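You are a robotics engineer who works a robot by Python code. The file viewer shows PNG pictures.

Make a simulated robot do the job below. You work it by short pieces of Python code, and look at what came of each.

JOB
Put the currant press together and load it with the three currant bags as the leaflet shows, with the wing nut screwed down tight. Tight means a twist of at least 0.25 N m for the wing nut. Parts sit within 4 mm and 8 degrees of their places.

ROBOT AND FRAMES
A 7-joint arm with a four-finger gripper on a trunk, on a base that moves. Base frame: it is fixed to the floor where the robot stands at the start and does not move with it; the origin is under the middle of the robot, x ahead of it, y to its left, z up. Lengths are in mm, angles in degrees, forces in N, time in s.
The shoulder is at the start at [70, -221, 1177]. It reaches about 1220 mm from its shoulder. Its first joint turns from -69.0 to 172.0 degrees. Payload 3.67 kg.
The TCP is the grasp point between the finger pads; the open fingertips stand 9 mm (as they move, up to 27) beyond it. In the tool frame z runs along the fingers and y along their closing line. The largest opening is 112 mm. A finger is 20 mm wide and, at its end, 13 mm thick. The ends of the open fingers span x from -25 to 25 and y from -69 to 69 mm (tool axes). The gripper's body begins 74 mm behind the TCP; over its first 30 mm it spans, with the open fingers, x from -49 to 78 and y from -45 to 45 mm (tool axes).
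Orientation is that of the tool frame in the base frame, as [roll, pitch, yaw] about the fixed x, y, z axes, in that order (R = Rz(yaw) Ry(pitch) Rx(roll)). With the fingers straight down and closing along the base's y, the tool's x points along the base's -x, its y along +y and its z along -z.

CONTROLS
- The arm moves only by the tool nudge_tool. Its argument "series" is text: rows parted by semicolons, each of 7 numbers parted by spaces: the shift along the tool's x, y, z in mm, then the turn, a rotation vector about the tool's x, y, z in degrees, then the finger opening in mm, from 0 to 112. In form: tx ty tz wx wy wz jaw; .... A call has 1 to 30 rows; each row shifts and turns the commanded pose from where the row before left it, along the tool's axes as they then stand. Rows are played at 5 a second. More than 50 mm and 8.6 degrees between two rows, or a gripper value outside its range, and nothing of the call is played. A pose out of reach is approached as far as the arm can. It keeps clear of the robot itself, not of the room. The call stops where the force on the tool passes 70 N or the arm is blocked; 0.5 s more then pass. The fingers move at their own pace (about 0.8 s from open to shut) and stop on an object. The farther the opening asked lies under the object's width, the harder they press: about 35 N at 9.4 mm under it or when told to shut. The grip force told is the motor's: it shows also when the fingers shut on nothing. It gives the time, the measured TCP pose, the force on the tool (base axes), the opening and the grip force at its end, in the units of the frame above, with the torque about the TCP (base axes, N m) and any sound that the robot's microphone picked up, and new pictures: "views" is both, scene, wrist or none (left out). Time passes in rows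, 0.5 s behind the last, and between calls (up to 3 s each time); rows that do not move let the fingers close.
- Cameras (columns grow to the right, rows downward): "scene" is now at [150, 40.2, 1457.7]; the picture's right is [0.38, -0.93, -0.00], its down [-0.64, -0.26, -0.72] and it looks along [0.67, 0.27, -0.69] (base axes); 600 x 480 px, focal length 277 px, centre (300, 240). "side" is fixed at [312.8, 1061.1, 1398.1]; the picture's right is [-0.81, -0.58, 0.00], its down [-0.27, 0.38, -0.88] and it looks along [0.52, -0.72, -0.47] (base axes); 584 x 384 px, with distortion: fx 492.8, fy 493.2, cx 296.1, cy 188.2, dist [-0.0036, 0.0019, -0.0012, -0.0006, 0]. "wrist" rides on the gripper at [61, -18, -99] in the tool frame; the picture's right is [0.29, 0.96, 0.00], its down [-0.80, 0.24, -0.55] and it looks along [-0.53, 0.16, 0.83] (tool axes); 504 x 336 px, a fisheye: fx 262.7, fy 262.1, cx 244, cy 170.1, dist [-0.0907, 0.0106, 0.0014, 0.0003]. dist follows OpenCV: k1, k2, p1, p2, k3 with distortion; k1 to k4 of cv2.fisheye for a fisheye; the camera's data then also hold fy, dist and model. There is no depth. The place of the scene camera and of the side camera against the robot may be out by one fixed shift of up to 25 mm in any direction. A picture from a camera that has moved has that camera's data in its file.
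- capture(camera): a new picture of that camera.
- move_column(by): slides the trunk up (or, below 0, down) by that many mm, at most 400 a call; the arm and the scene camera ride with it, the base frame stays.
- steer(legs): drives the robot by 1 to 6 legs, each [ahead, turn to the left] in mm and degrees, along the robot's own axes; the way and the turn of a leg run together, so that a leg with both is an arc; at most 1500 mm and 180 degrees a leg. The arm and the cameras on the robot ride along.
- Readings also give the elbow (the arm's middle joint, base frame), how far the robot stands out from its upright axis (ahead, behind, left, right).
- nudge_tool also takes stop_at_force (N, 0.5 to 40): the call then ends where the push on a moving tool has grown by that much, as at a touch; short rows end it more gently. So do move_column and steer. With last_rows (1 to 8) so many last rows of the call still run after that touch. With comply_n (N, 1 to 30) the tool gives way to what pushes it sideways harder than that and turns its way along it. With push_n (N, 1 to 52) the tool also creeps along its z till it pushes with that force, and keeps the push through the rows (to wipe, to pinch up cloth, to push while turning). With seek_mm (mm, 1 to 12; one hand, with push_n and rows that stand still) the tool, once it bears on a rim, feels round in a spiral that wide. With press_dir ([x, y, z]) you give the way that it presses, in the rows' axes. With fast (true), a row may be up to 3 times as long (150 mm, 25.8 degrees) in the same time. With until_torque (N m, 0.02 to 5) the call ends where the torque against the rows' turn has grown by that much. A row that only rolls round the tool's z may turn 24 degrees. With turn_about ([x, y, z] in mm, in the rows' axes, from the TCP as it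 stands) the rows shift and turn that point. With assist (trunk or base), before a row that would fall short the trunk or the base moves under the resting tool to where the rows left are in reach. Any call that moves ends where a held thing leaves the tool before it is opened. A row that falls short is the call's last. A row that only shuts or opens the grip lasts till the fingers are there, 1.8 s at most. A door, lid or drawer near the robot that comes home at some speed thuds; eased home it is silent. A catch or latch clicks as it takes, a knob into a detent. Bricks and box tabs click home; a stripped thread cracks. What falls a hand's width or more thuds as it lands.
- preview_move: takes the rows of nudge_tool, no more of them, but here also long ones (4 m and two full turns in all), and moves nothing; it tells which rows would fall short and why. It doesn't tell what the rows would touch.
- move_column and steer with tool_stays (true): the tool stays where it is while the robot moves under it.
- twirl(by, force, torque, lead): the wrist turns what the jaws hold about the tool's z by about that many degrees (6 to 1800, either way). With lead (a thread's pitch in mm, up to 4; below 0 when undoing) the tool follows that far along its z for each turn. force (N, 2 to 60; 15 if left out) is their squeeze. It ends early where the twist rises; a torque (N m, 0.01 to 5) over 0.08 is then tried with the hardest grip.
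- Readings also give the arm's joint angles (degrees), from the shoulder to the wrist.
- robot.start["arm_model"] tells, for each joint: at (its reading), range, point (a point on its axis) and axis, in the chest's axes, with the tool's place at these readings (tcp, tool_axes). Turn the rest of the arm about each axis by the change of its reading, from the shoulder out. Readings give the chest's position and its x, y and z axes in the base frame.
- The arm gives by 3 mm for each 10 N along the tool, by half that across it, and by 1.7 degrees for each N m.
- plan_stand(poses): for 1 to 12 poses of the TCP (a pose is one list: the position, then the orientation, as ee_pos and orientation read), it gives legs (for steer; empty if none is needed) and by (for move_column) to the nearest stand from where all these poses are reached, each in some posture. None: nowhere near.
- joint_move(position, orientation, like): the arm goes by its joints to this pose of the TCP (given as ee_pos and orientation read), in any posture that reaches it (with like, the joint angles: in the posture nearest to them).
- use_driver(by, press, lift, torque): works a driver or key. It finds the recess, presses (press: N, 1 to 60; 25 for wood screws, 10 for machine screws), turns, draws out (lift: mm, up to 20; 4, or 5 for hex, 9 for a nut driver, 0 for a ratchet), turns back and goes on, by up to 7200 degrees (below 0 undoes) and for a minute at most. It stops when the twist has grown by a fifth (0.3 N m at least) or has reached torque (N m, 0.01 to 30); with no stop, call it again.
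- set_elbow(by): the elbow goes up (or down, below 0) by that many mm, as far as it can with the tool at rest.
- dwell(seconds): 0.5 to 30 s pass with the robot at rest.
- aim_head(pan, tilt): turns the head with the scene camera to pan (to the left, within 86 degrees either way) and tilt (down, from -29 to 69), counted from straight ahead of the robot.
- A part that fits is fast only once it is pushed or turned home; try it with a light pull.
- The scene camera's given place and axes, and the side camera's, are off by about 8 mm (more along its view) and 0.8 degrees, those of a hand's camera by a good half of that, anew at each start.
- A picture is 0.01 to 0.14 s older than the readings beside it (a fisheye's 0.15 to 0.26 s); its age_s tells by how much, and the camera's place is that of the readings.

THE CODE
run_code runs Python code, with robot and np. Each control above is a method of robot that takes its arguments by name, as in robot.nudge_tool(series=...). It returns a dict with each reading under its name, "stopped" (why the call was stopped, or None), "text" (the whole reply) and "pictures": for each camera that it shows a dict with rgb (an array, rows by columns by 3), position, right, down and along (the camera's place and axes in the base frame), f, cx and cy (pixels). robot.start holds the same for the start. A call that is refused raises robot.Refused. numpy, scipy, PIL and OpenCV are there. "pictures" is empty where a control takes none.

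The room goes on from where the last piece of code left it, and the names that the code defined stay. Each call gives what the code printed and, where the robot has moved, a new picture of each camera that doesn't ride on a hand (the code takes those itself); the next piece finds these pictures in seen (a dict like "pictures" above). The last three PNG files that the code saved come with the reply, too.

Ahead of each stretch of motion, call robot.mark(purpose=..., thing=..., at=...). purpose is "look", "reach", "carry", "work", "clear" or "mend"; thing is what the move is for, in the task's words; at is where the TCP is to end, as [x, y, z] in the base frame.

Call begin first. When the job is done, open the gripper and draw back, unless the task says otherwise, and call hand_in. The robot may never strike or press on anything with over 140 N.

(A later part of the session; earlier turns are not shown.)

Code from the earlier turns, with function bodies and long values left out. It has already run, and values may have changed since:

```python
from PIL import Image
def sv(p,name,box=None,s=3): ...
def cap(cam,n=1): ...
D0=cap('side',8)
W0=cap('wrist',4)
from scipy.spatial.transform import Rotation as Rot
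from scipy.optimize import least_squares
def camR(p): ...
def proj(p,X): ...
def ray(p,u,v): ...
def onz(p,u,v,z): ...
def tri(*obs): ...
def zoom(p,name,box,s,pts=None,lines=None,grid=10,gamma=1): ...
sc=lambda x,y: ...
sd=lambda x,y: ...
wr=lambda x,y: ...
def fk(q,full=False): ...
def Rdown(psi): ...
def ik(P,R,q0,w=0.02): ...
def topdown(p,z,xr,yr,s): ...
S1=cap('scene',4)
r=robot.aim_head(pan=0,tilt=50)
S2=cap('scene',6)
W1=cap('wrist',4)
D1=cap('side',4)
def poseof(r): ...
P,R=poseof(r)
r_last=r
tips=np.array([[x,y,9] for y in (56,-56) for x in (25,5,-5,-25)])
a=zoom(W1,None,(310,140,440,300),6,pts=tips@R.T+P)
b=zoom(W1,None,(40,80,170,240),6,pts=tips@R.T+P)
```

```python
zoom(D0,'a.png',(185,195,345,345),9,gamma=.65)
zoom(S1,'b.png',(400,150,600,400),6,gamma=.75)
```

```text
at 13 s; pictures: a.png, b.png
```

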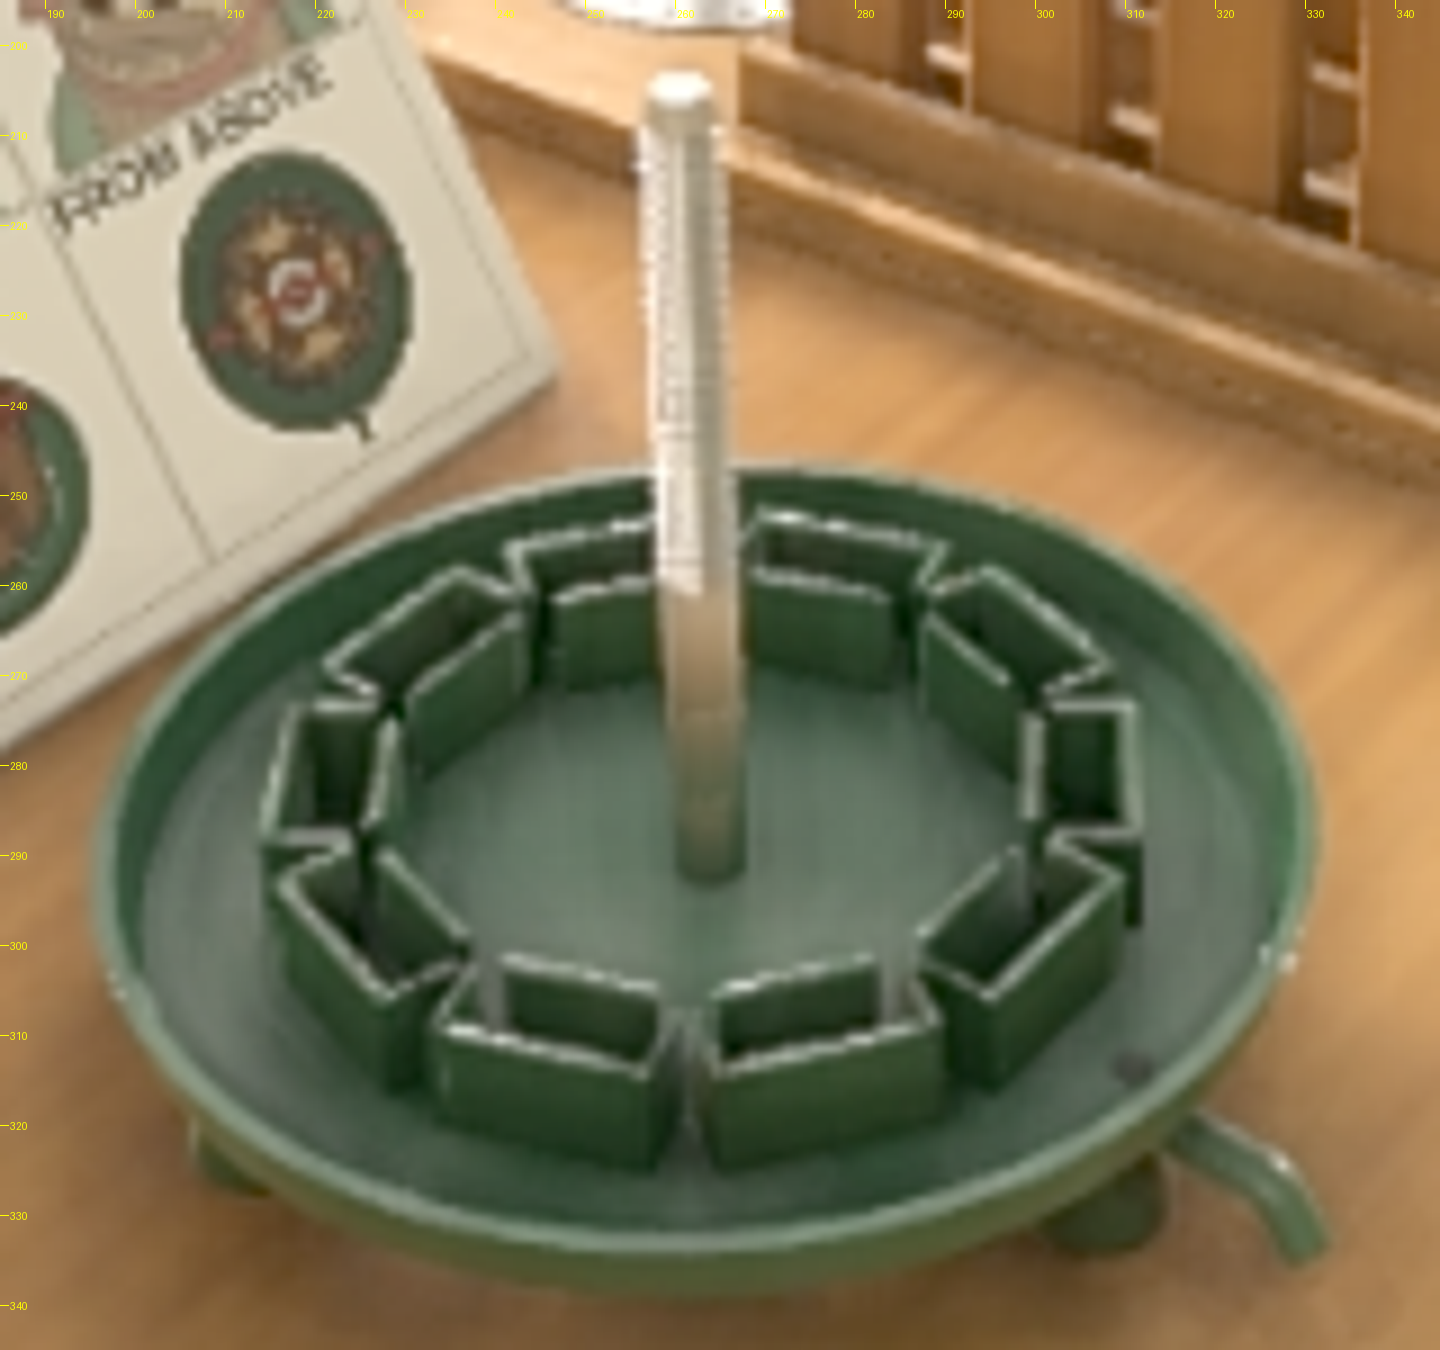

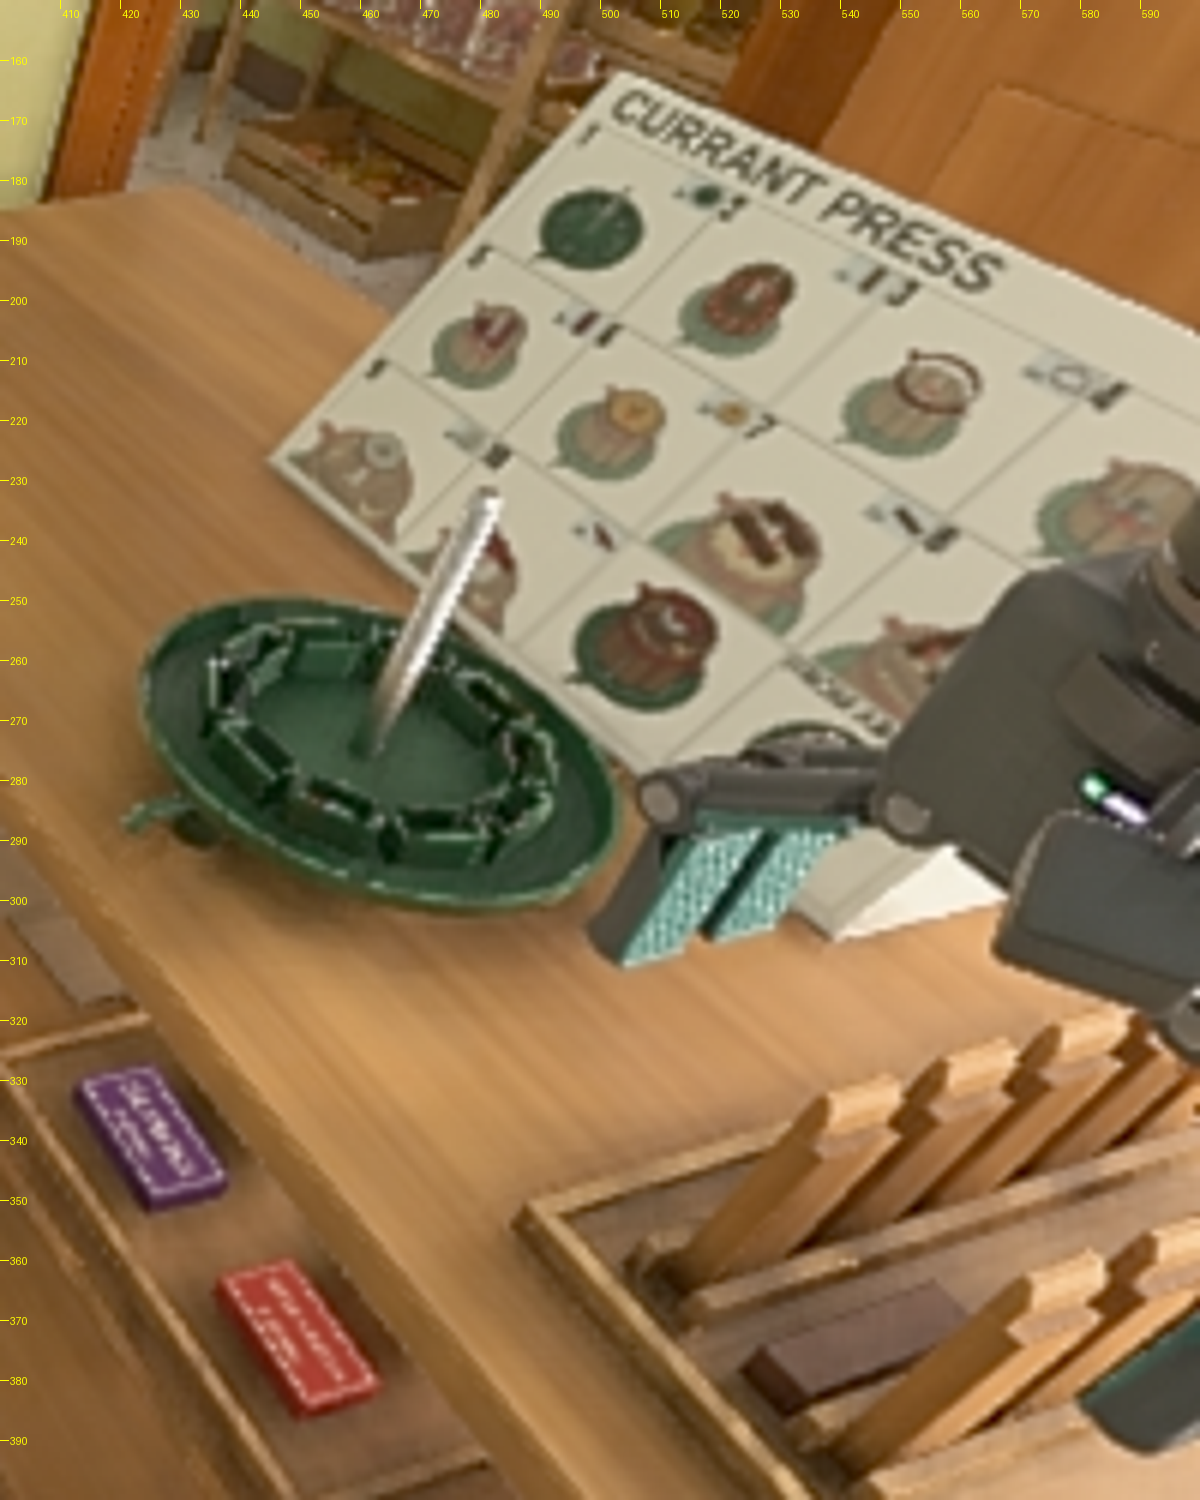

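```python
R0=np.diag([-1.,1,-1])
def Rof(s): return Rot.from_euler('z',s[3],degrees=True).as_matrix()@R0@Rot.from_rotvec(np.radians([s[4],s[5],0])).as_matrix()
def stateof(P,R,psi_hint,jaw):
    f=lambda v: Rot.from_matrix(Rof([0,0,0,*v]).T@R).as_rotvec()
    v=least_squares(f,[psi_hint,0,0]).x
    return np.r_[P,v,jaw]
CS=stateof(np.array([600.5,658.,1151.]),Rdown(1.75),0,112)   # commanded state: x y z psi tx ty jaw
LOG=[]
def ST(x,y,z,psi=None,tx=0,ty=0,jaw=None): return np.array([x,y,z,np.nan if psi is None else psi,tx,ty,np.nan if jaw is None else jaw],float)
def plan(wps,v=45,w=8.2,ease=True,start=None):
    S=[np.array(CS if start is None else start,float)]
    for q in wps:
        q=np.array(q,float); q=np.where(np.isnan(q),S[-1],q); S.append(q)
    vs=np.broadcast_to(v,len(wps))
    d=[max(np.linalg.norm(b[:3]-a[:3])/vv,np.linalg.norm(b[3:6]-a[3:6])/w,1e-3) for a,b,vv in zip(S,S[1:],vs)]
    out=[]
    for i,(a,b) in enumerate(zip(S,S[1:])):
        n=max(1,int(np.ceil(d[i]-1e-6)))
        fr=list(np.arange(1,n+1)/n)
        if ease and i==len(d)-1 and np.linalg.norm(b[:3]-a[:3])/n>15: fr.insert(-1,1-0.3/n)
        out+=[a+(b-a)*f for f in fr]
    return S[0],out
def series(s0,out):
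    rows=[]; a=s0
    for b in out:
        Ra=Rof(a); t=Ra.T@(b[:3]-a[:3]); wv=np.degrees(Rot.from_matrix(Ra.T@Rof(b)).as_rotvec())
        rows.append(' '.join('%.3f'%x for x in [*t,*wv,b[6]])); a=b
    return rows
def rep(r,tag=''):
    P,R=poseof(r); m=stateof(P,R,CS[3],r['grip_width'])
    print(tag,'t',r['time_s'],'stop',r['stopped'],'\n  meas',m,'d',(m-CS)[:6],'\n  F',r['wrist_force'],'T',r['torque'],'grip',r['grip_force'],'J',r['joint angles'],'chest z',r['chest position'][2], {k:r[k] for k in r if 'sound' in k or 'heard' in k})
    return m
def go(wps,v=45,w=8.2,ease=True,hold=0,quiet=False,**kw):
    global CS,r_last
    s0,out=plan(wps,v,w,ease); out+=[out[-1]]*hold
    rows=series(s0,out)
    for i in range(0,len(rows),30):
        r=robot.nudge_tool(series='; '.join(rows[i:i+30]),**kw); r_last=r
        CS=out[min(i+30,len(rows))-1].copy()
        if r['stopped']:
            print(r['text']); P,R=poseof(r); CS=stateof(P,R,CS[3],CS[6]); break
    m=rep(r) if not quiet else None
    LOG.append((CS.copy(),{k:r[k] for k in r if k!='pictures'}))
    return r
def prev(wps,**kw):
    s0,out=plan(wps,v=400,w=40,ease=False,**kw)
    return robot.preview_move(series='; '.join(series(s0,out)))['text']
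VIEWS={}
def look(name,n=3,side=False,scene=False):
    W=cap('wrist',n); W['CS']=CS.copy(); W['r']={k:r_last[k] for k in r_last if k!='pictures'}; VIEWS[name]=W
    if side: W['side']=cap('side',n)
    if scene: W['scene']=cap('scene',n)
    return W
W1['CS']=CS.copy(); W1['r']=r_last; VIEWS['W1']=W1
W0['CS']=stateof(np.array([484.4,234.4,1151.5]),Rdown(0),0,112); W0['r']=robot.start; VIEWS['W0']=W0
print(prev([ST(680,555,1085,0),ST(655,315,1040,0)]))
robot.mark(purpose='reach',thing='first stave',at=[680,315,960])
r=go([ST(680,555,1085,0)])
print(r['text'])
W2=look('W2',4,side=True,scene=True)
zoom(W2,'a.png',(0,0,504,336),3,gamma=.8,grid=20)
print(Rof(CS).T@(W2['position']-CS[:3]))
```

```text
every row is in reach
 t 14.9 stop None 
  meas [ 681.1  553.7 1086.3   -0.     0.    -0.2  112. ] d [ 1.1 -1.3  1.3 -0.   0.  -0.2] 
  F [-0.5, 1.2, 0.4] T [0.02, -0.02, -0.01] grip 0.1 J [118.2, 17.1, 76.3, 112.6, 113.4, 76.2, -88.9] chest z 1176.2 {}
time_s: 14.9
ee_pos: [681.1, 553.7, 1086.3]
orientation: [-180.0, 0.2, 180.0]
wrist_force: [-0.5, 1.2, 0.4]
torque: [0.02, -0.02, -0.01]
grip_width: 112.0
grip_force: 0.1
joint angles: [118.2, 17.1, 76.3, 112.6, 113.4, 76.2, -88.9]
elbow: [654.1, 85.5, 1409.8]
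joints allow a turn about the tool's z of: [300.0, -90.0]
trunk travel left (down, up): [-625.0, 215.0]
robot x, y, heading: [122.4, 409.8, 1.7]
stands out: [631.0, 280.0, 300.0, 416.0]
chest position: [124.1, 409.0, 1176.2]
chest axes: [[0.9995, 0.0304, -0.0002], [-0.0304, 0.9995, 0.0001], [0.0002, -0.0001, 1.0]]
head pan, tilt: [0.0, 50.0]
[  61.3  -18.8 -100.7]
at 15 s; pictures: scene, side, a.png
```

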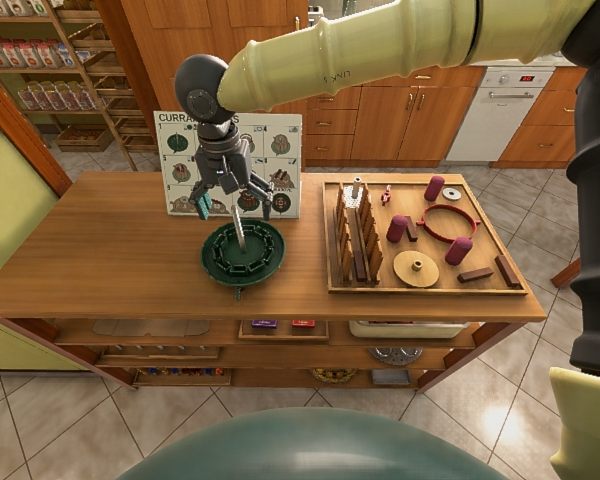

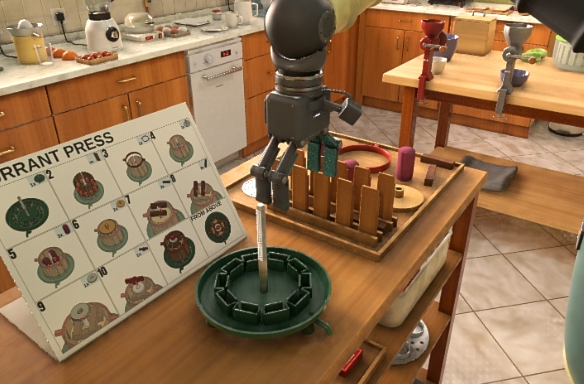

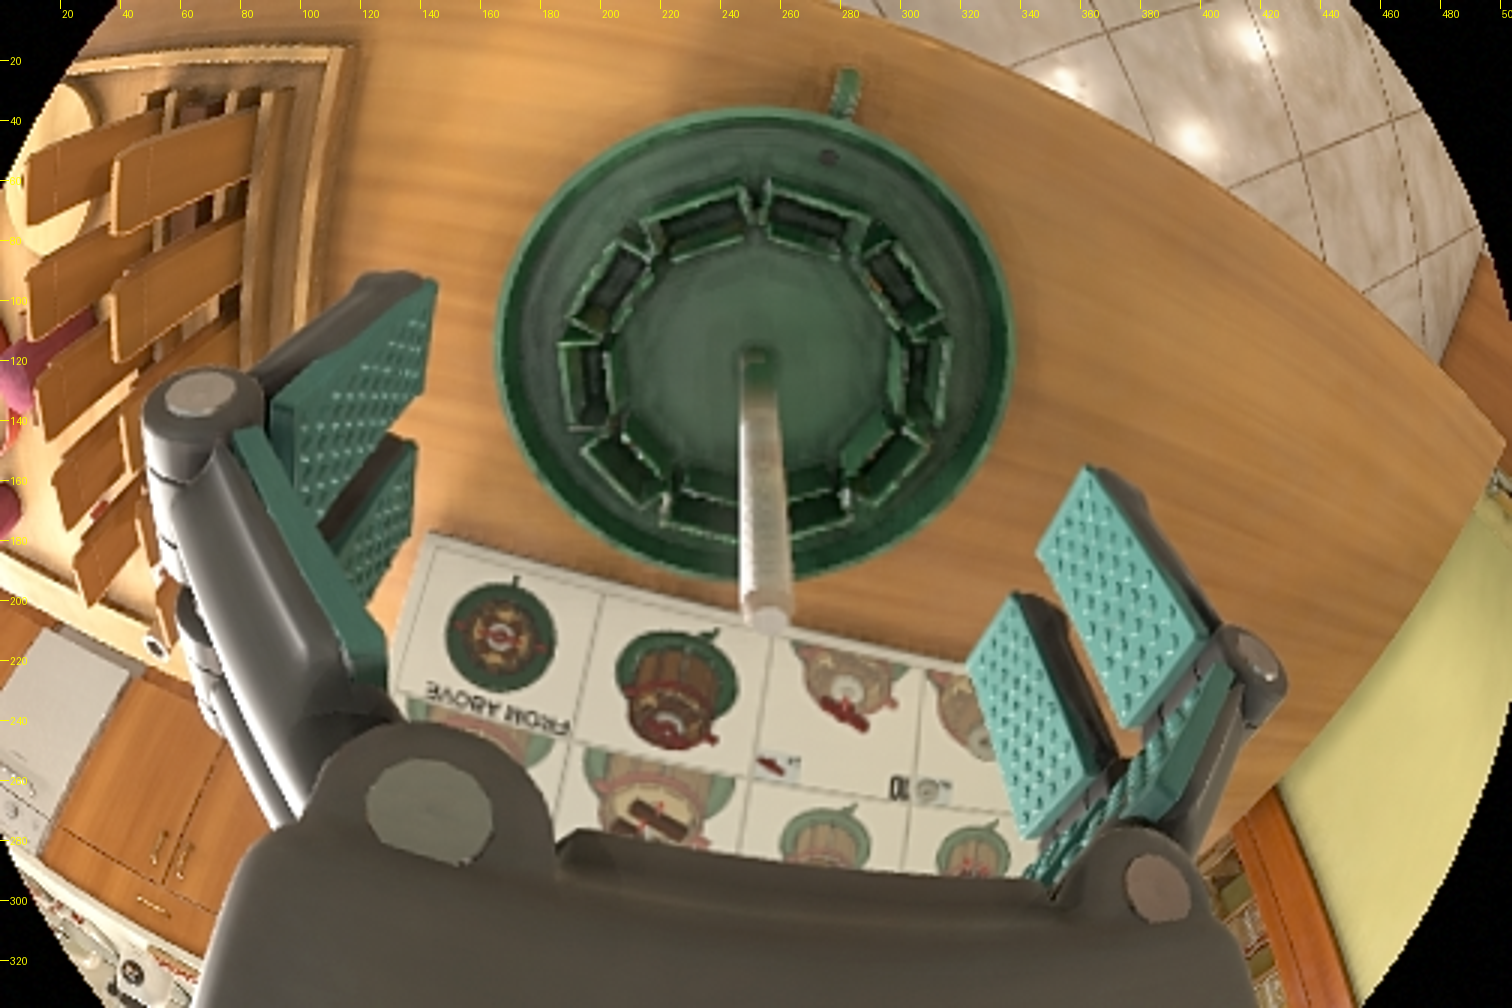

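```python
print(prev([ST(690,435,1062,-90),ST(668,318,1025,-180)]))
r=go([ST(690,435,1062,-90)])
W3=look('W3',4,side=True,scene=True)
r=go([ST(668,318,1025,-180)])
W4=look('W4',4,side=True,scene=True)
zoom(W3,'a.png',(0,0,504,336),3,gamma=.9,grid=20)
zoom(W4,'b.png',(0,0,504,336),3,gamma=.9,grid=20)
for W in (W3,W4): print(Rof(W['CS']).T@(W['position']-W['CS'][:3]))
```

```text
every row is in reach
 t 18.2 stop None 
  meas [ 688.6  435.6 1062.6  -89.9    0.1    0.3  112. ] d [-1.4  0.6  0.6  0.1  0.1  0.3] 
  F [-0.7, -0.1, 0.2] T [0.01, 0.03, -0.01] grip 0.1 J [129.4, 26.1, 60.1, 120.9, 117.3, 65.3, -9.0] chest z 1176.2 {}
 t 20.9 stop None 
  meas [ 667.3  317.4 1024.6 -180.4    0.3   -0.   112. ] d [-0.7 -0.6 -0.4 -0.4  0.3 -0. ] 
  F [-0.2, -0.5, -0.5] T [0.01, -0.01, 0.0] grip 0.0 J [143.8, 28.8, 37.4, 130.2, 120.4, 50.4, 70.3] chest z 1178.4 {}
[  60.5  -18.7 -100.8]
[  59.3  -16.9 -100.1]
at 21 s; pictures: scene, side, a.png, b.png
```

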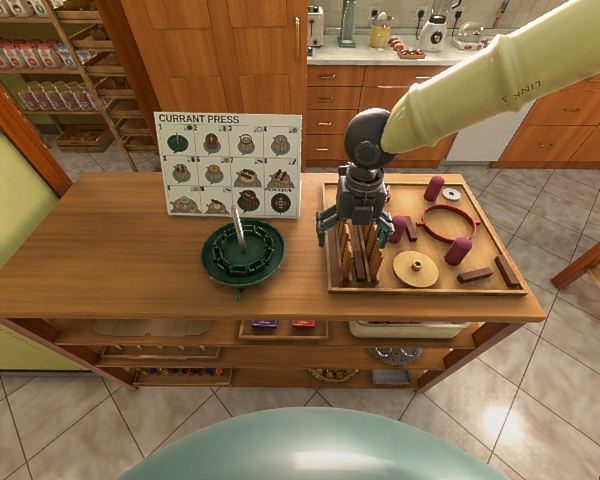

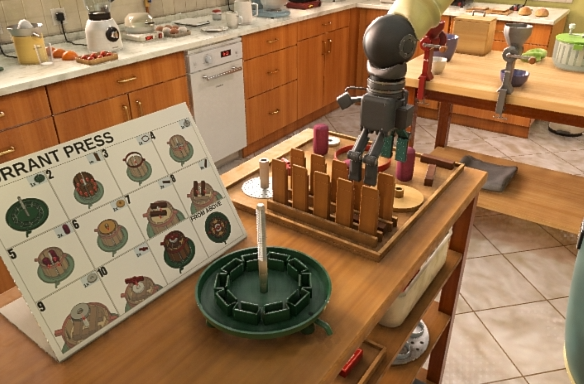

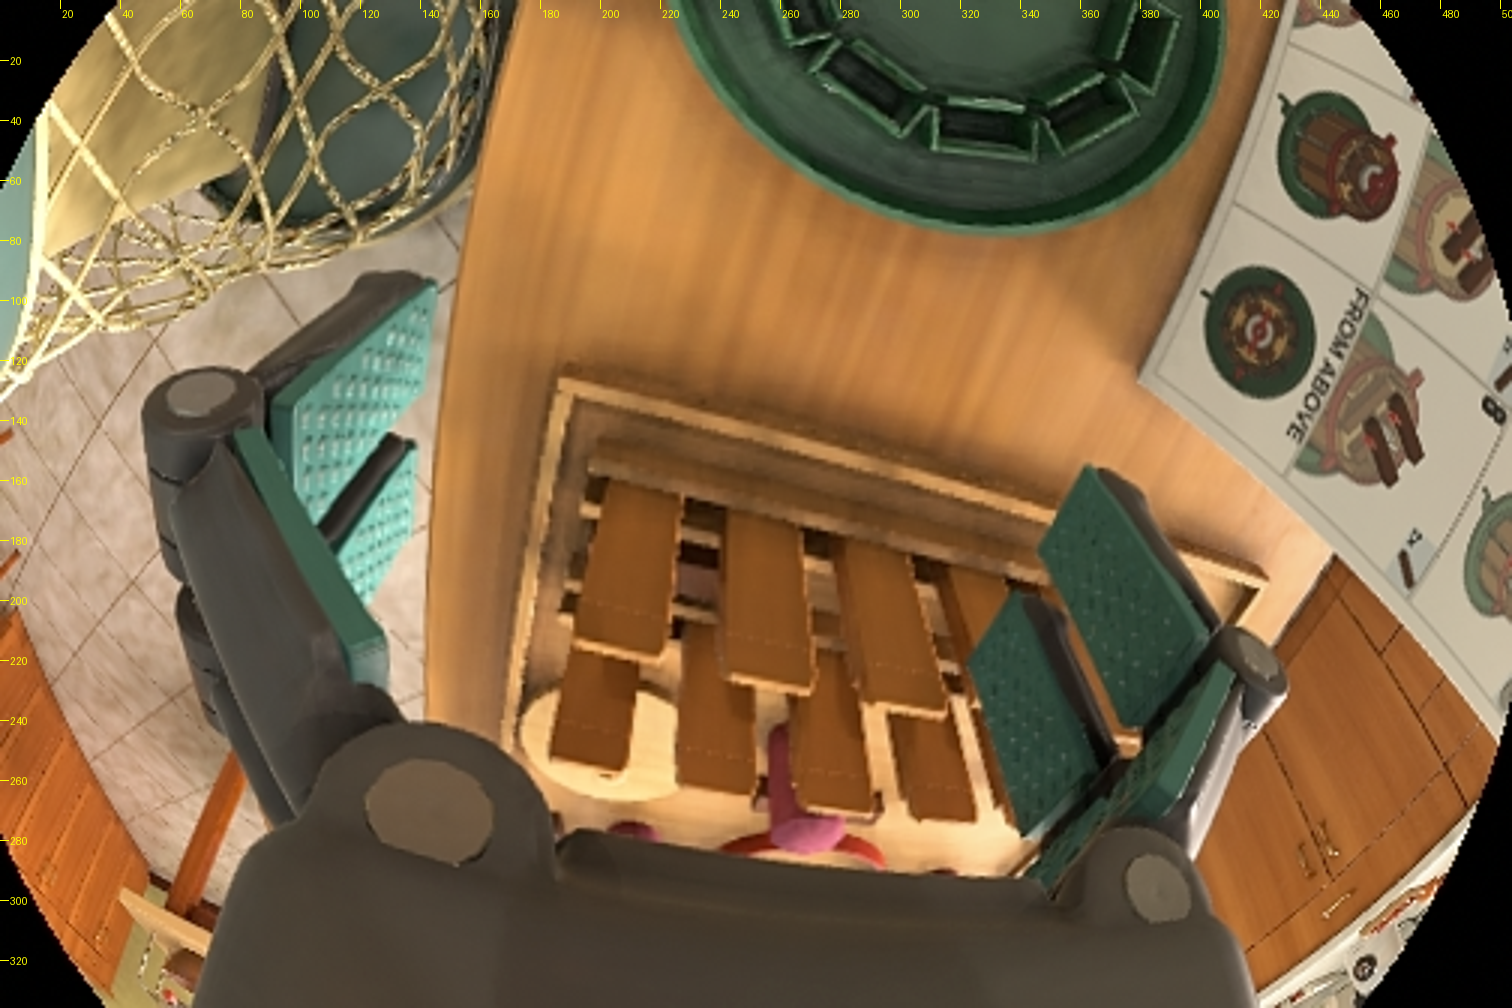

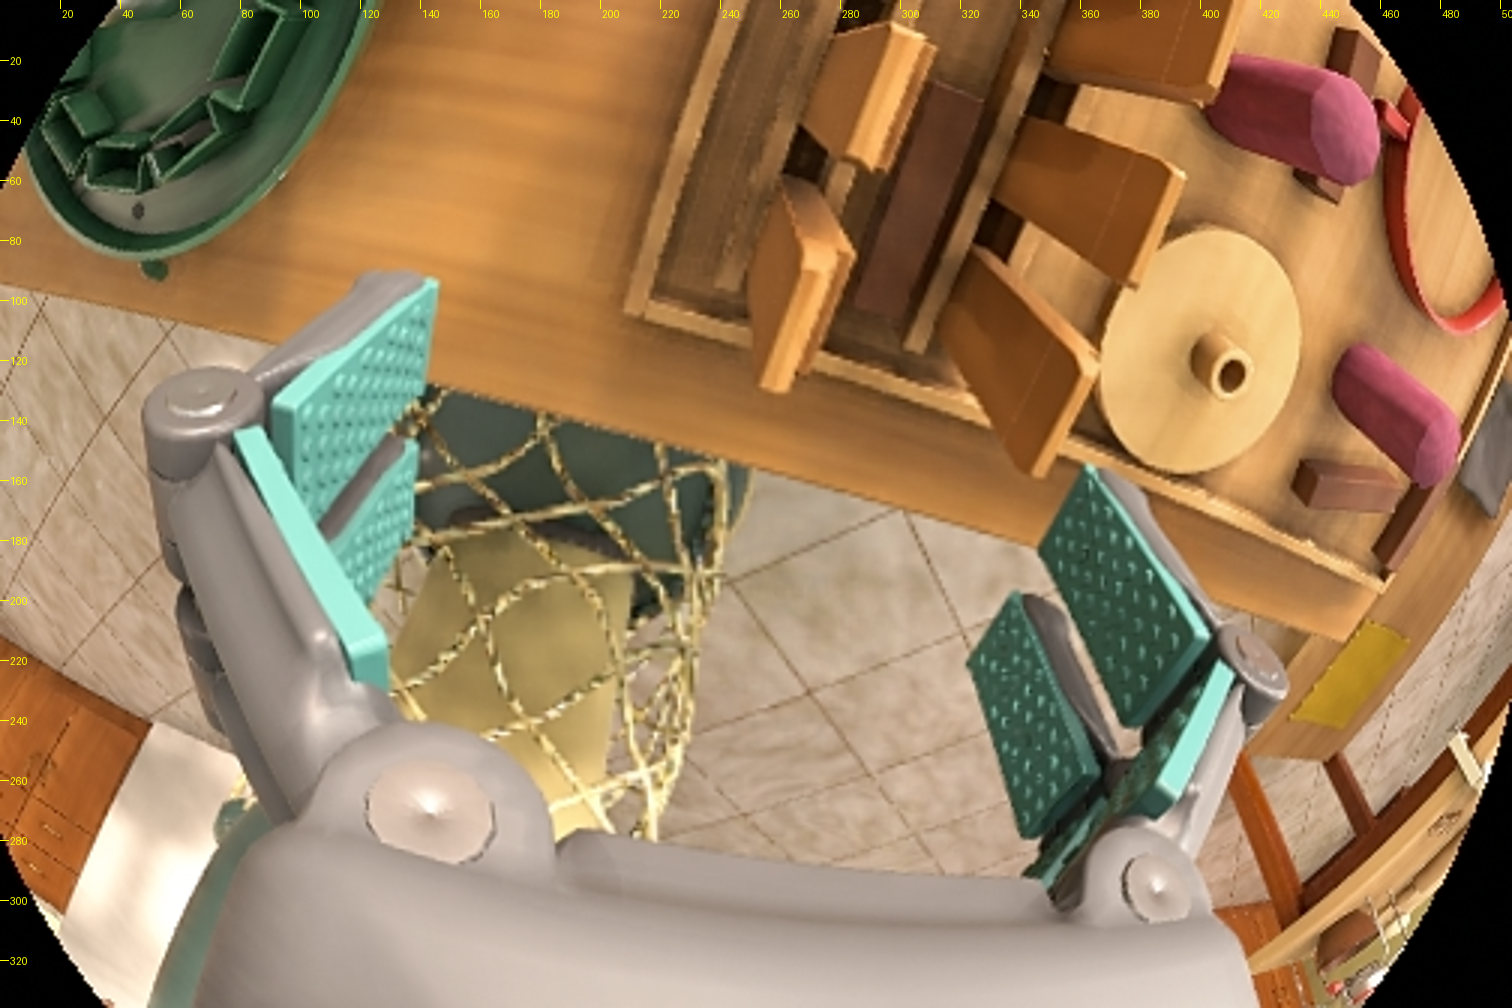

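```python
zoom(W2,'a.png',(135,15,345,235),7,gamma=.7)
zoom(W3,'b.png',(170,110,400,290),6.5,gamma=.85)
zoom(W4,'c.png',(195,0,470,215),5.5,gamma=.9)
```

```text
at 21 s; pictures: a.png, b.png, c.png
```

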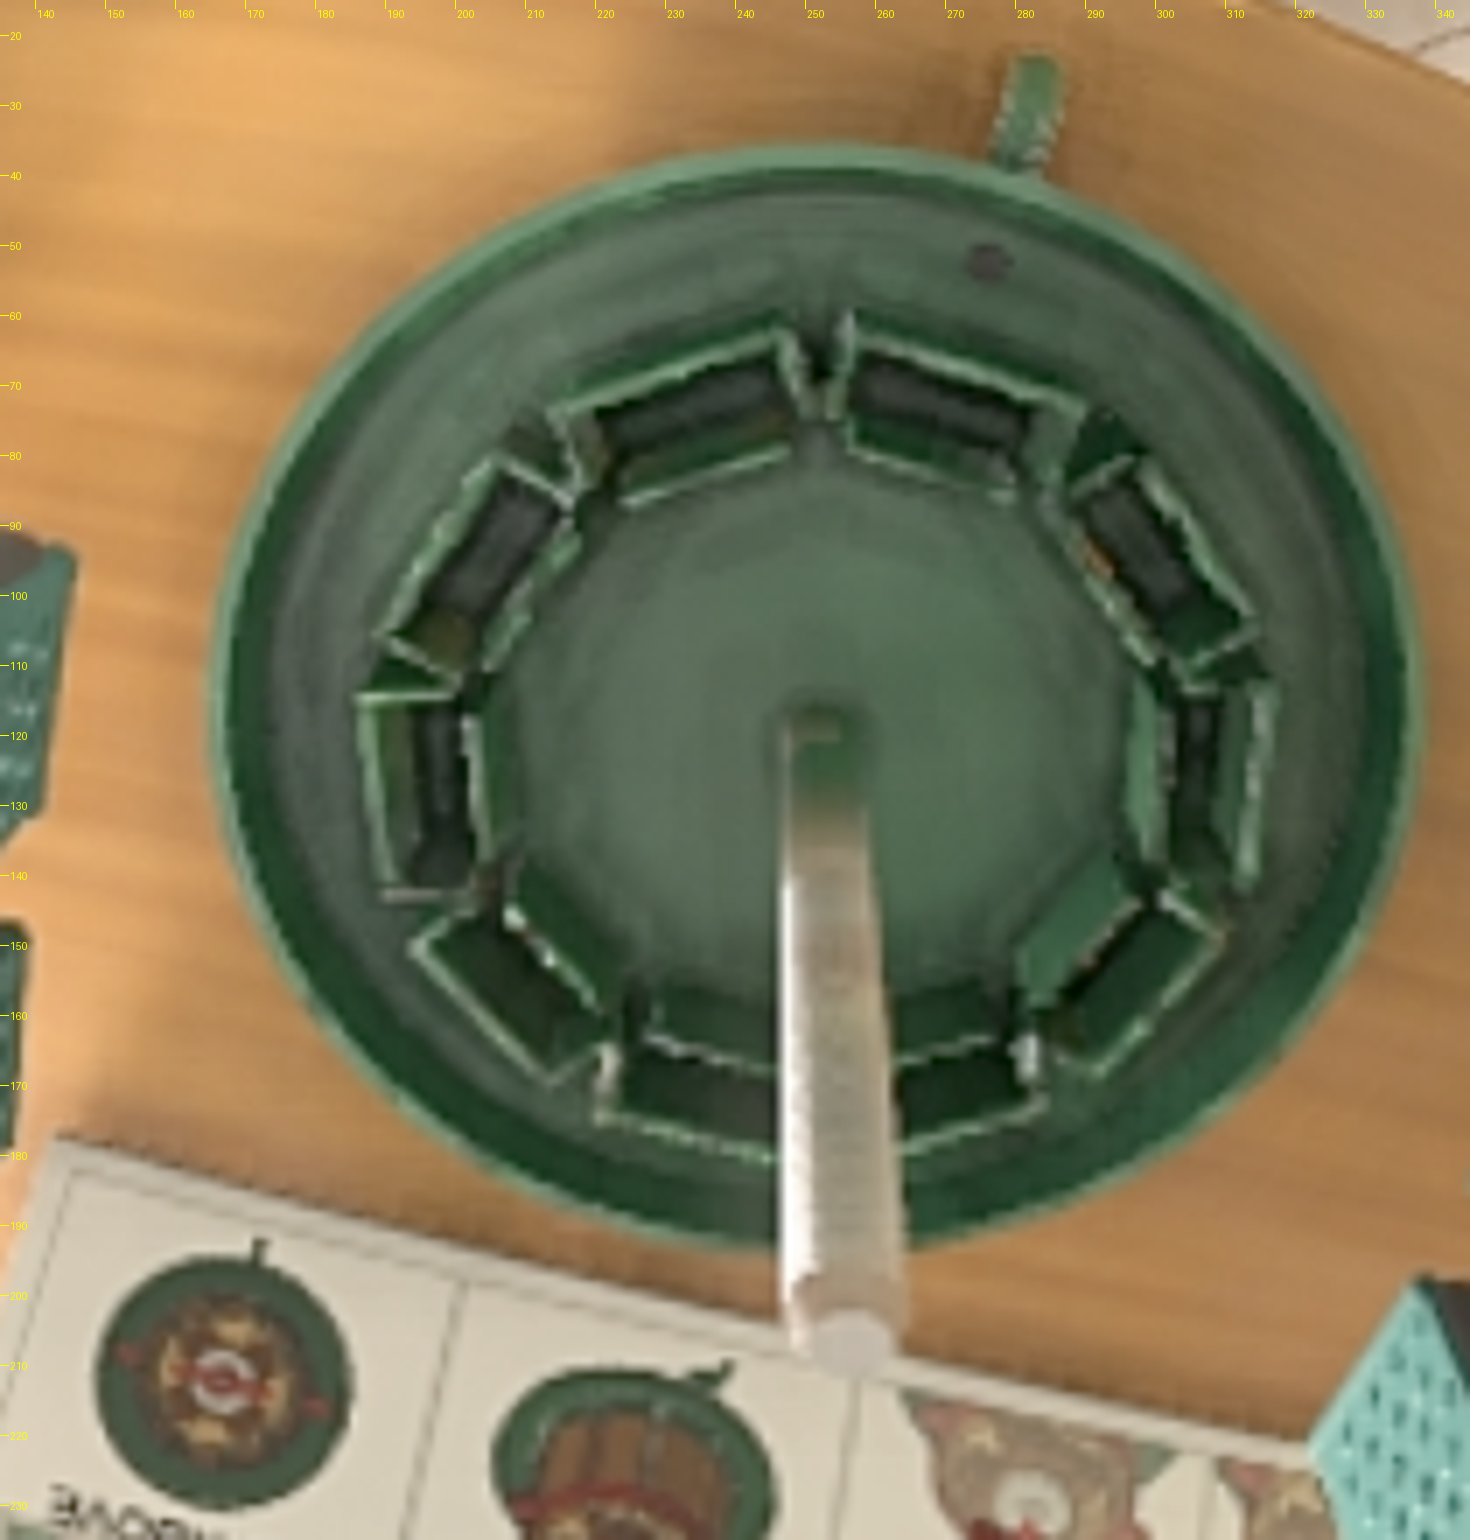

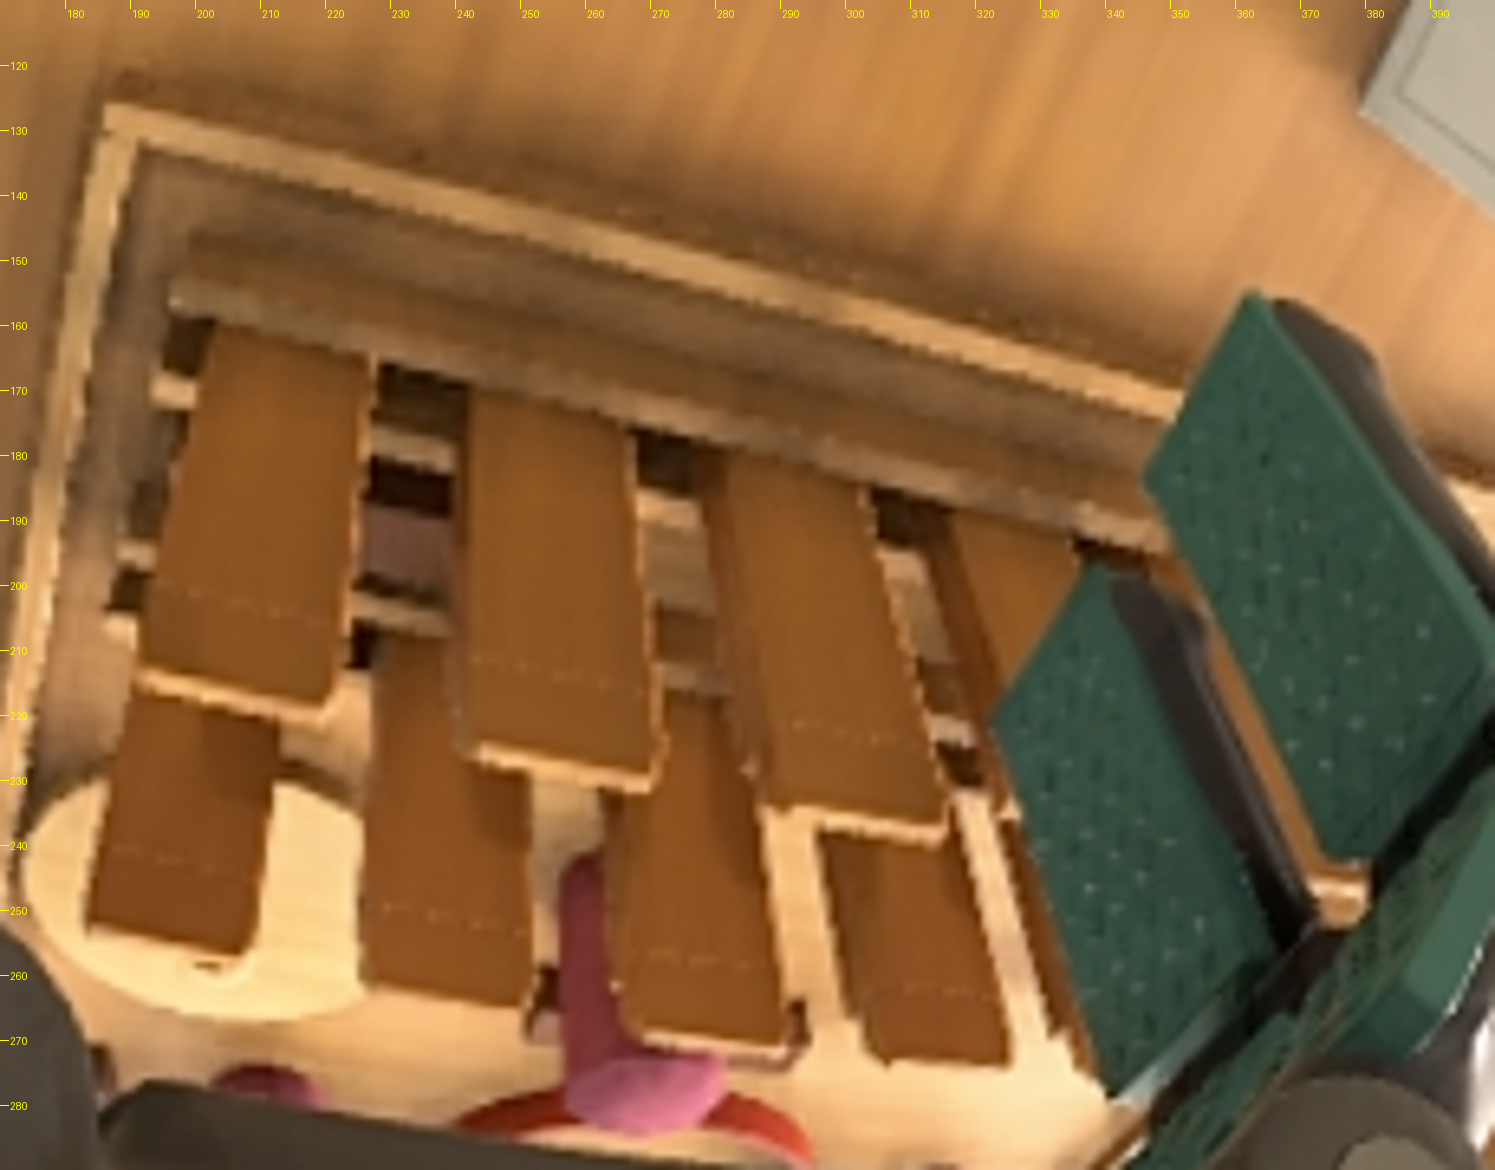

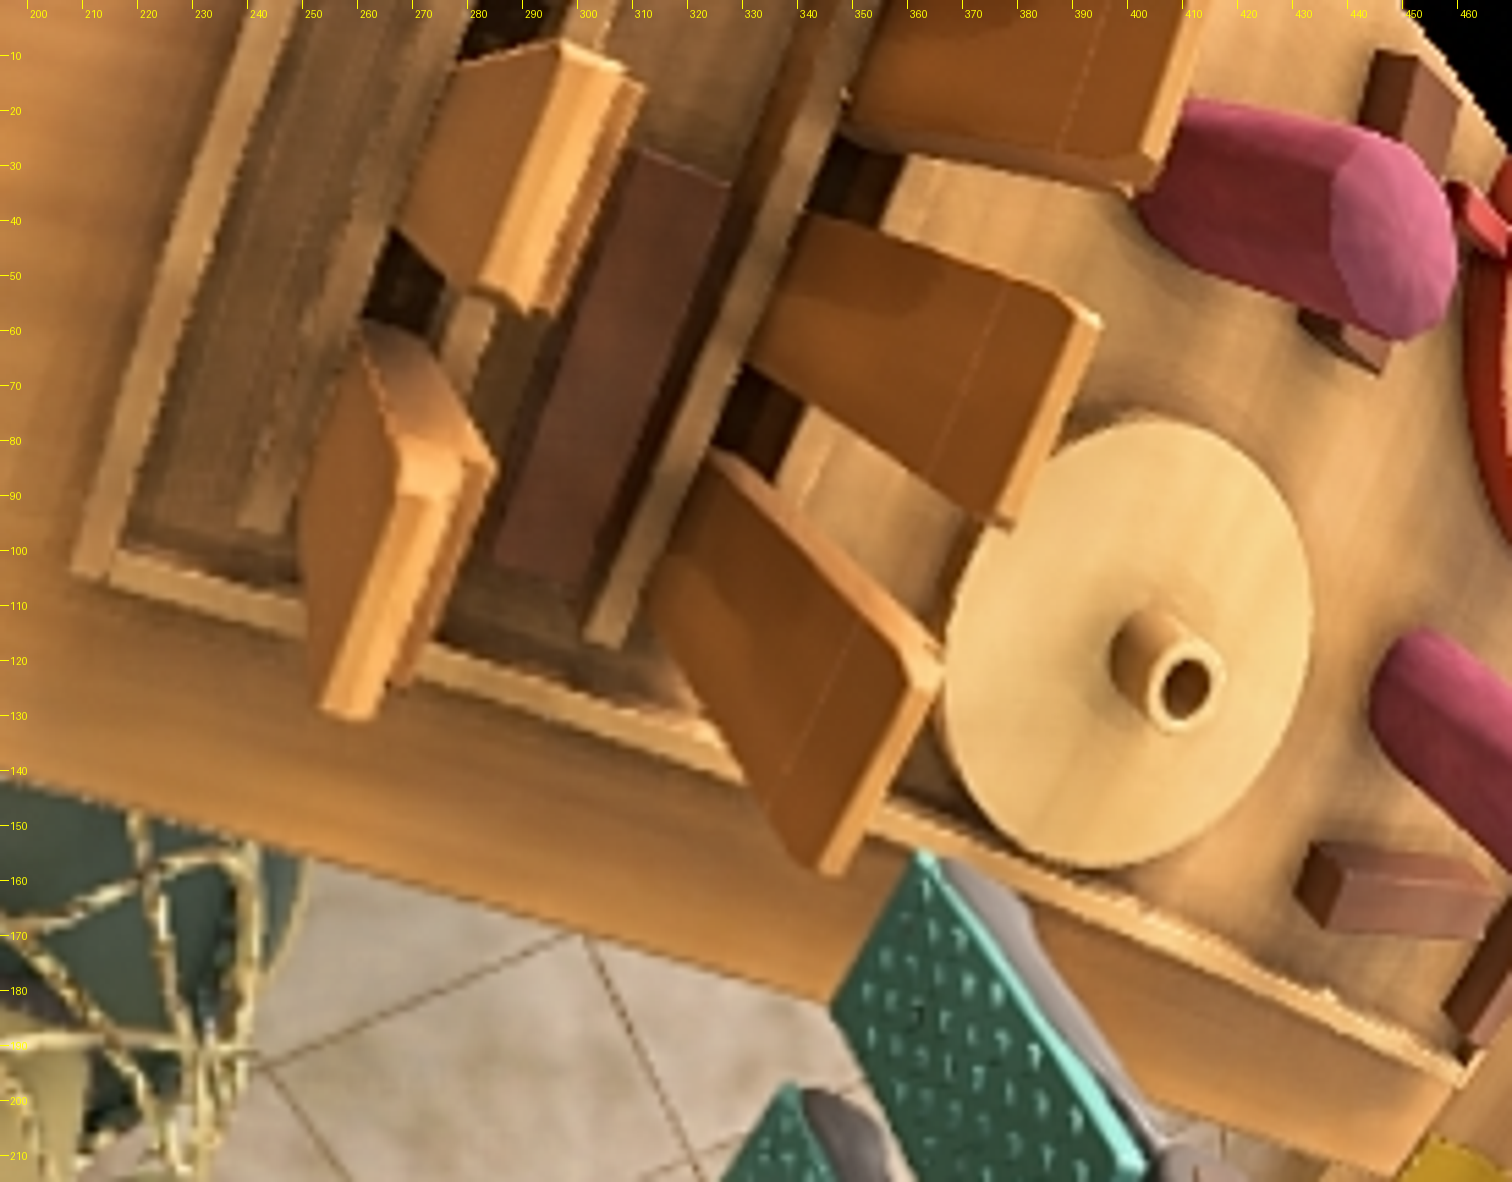

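```python
zoom(W2,'a.png',(0,0,130,230),6.5,gamma=.9)
zoom(W3,'b.png',(240,0,480,150),6.5,gamma=.7)
zoom(W4,'c.png',(0,0,140,110),9,gamma=.7)
```

```text
at 21 s; pictures: a.png, b.png, c.png
```

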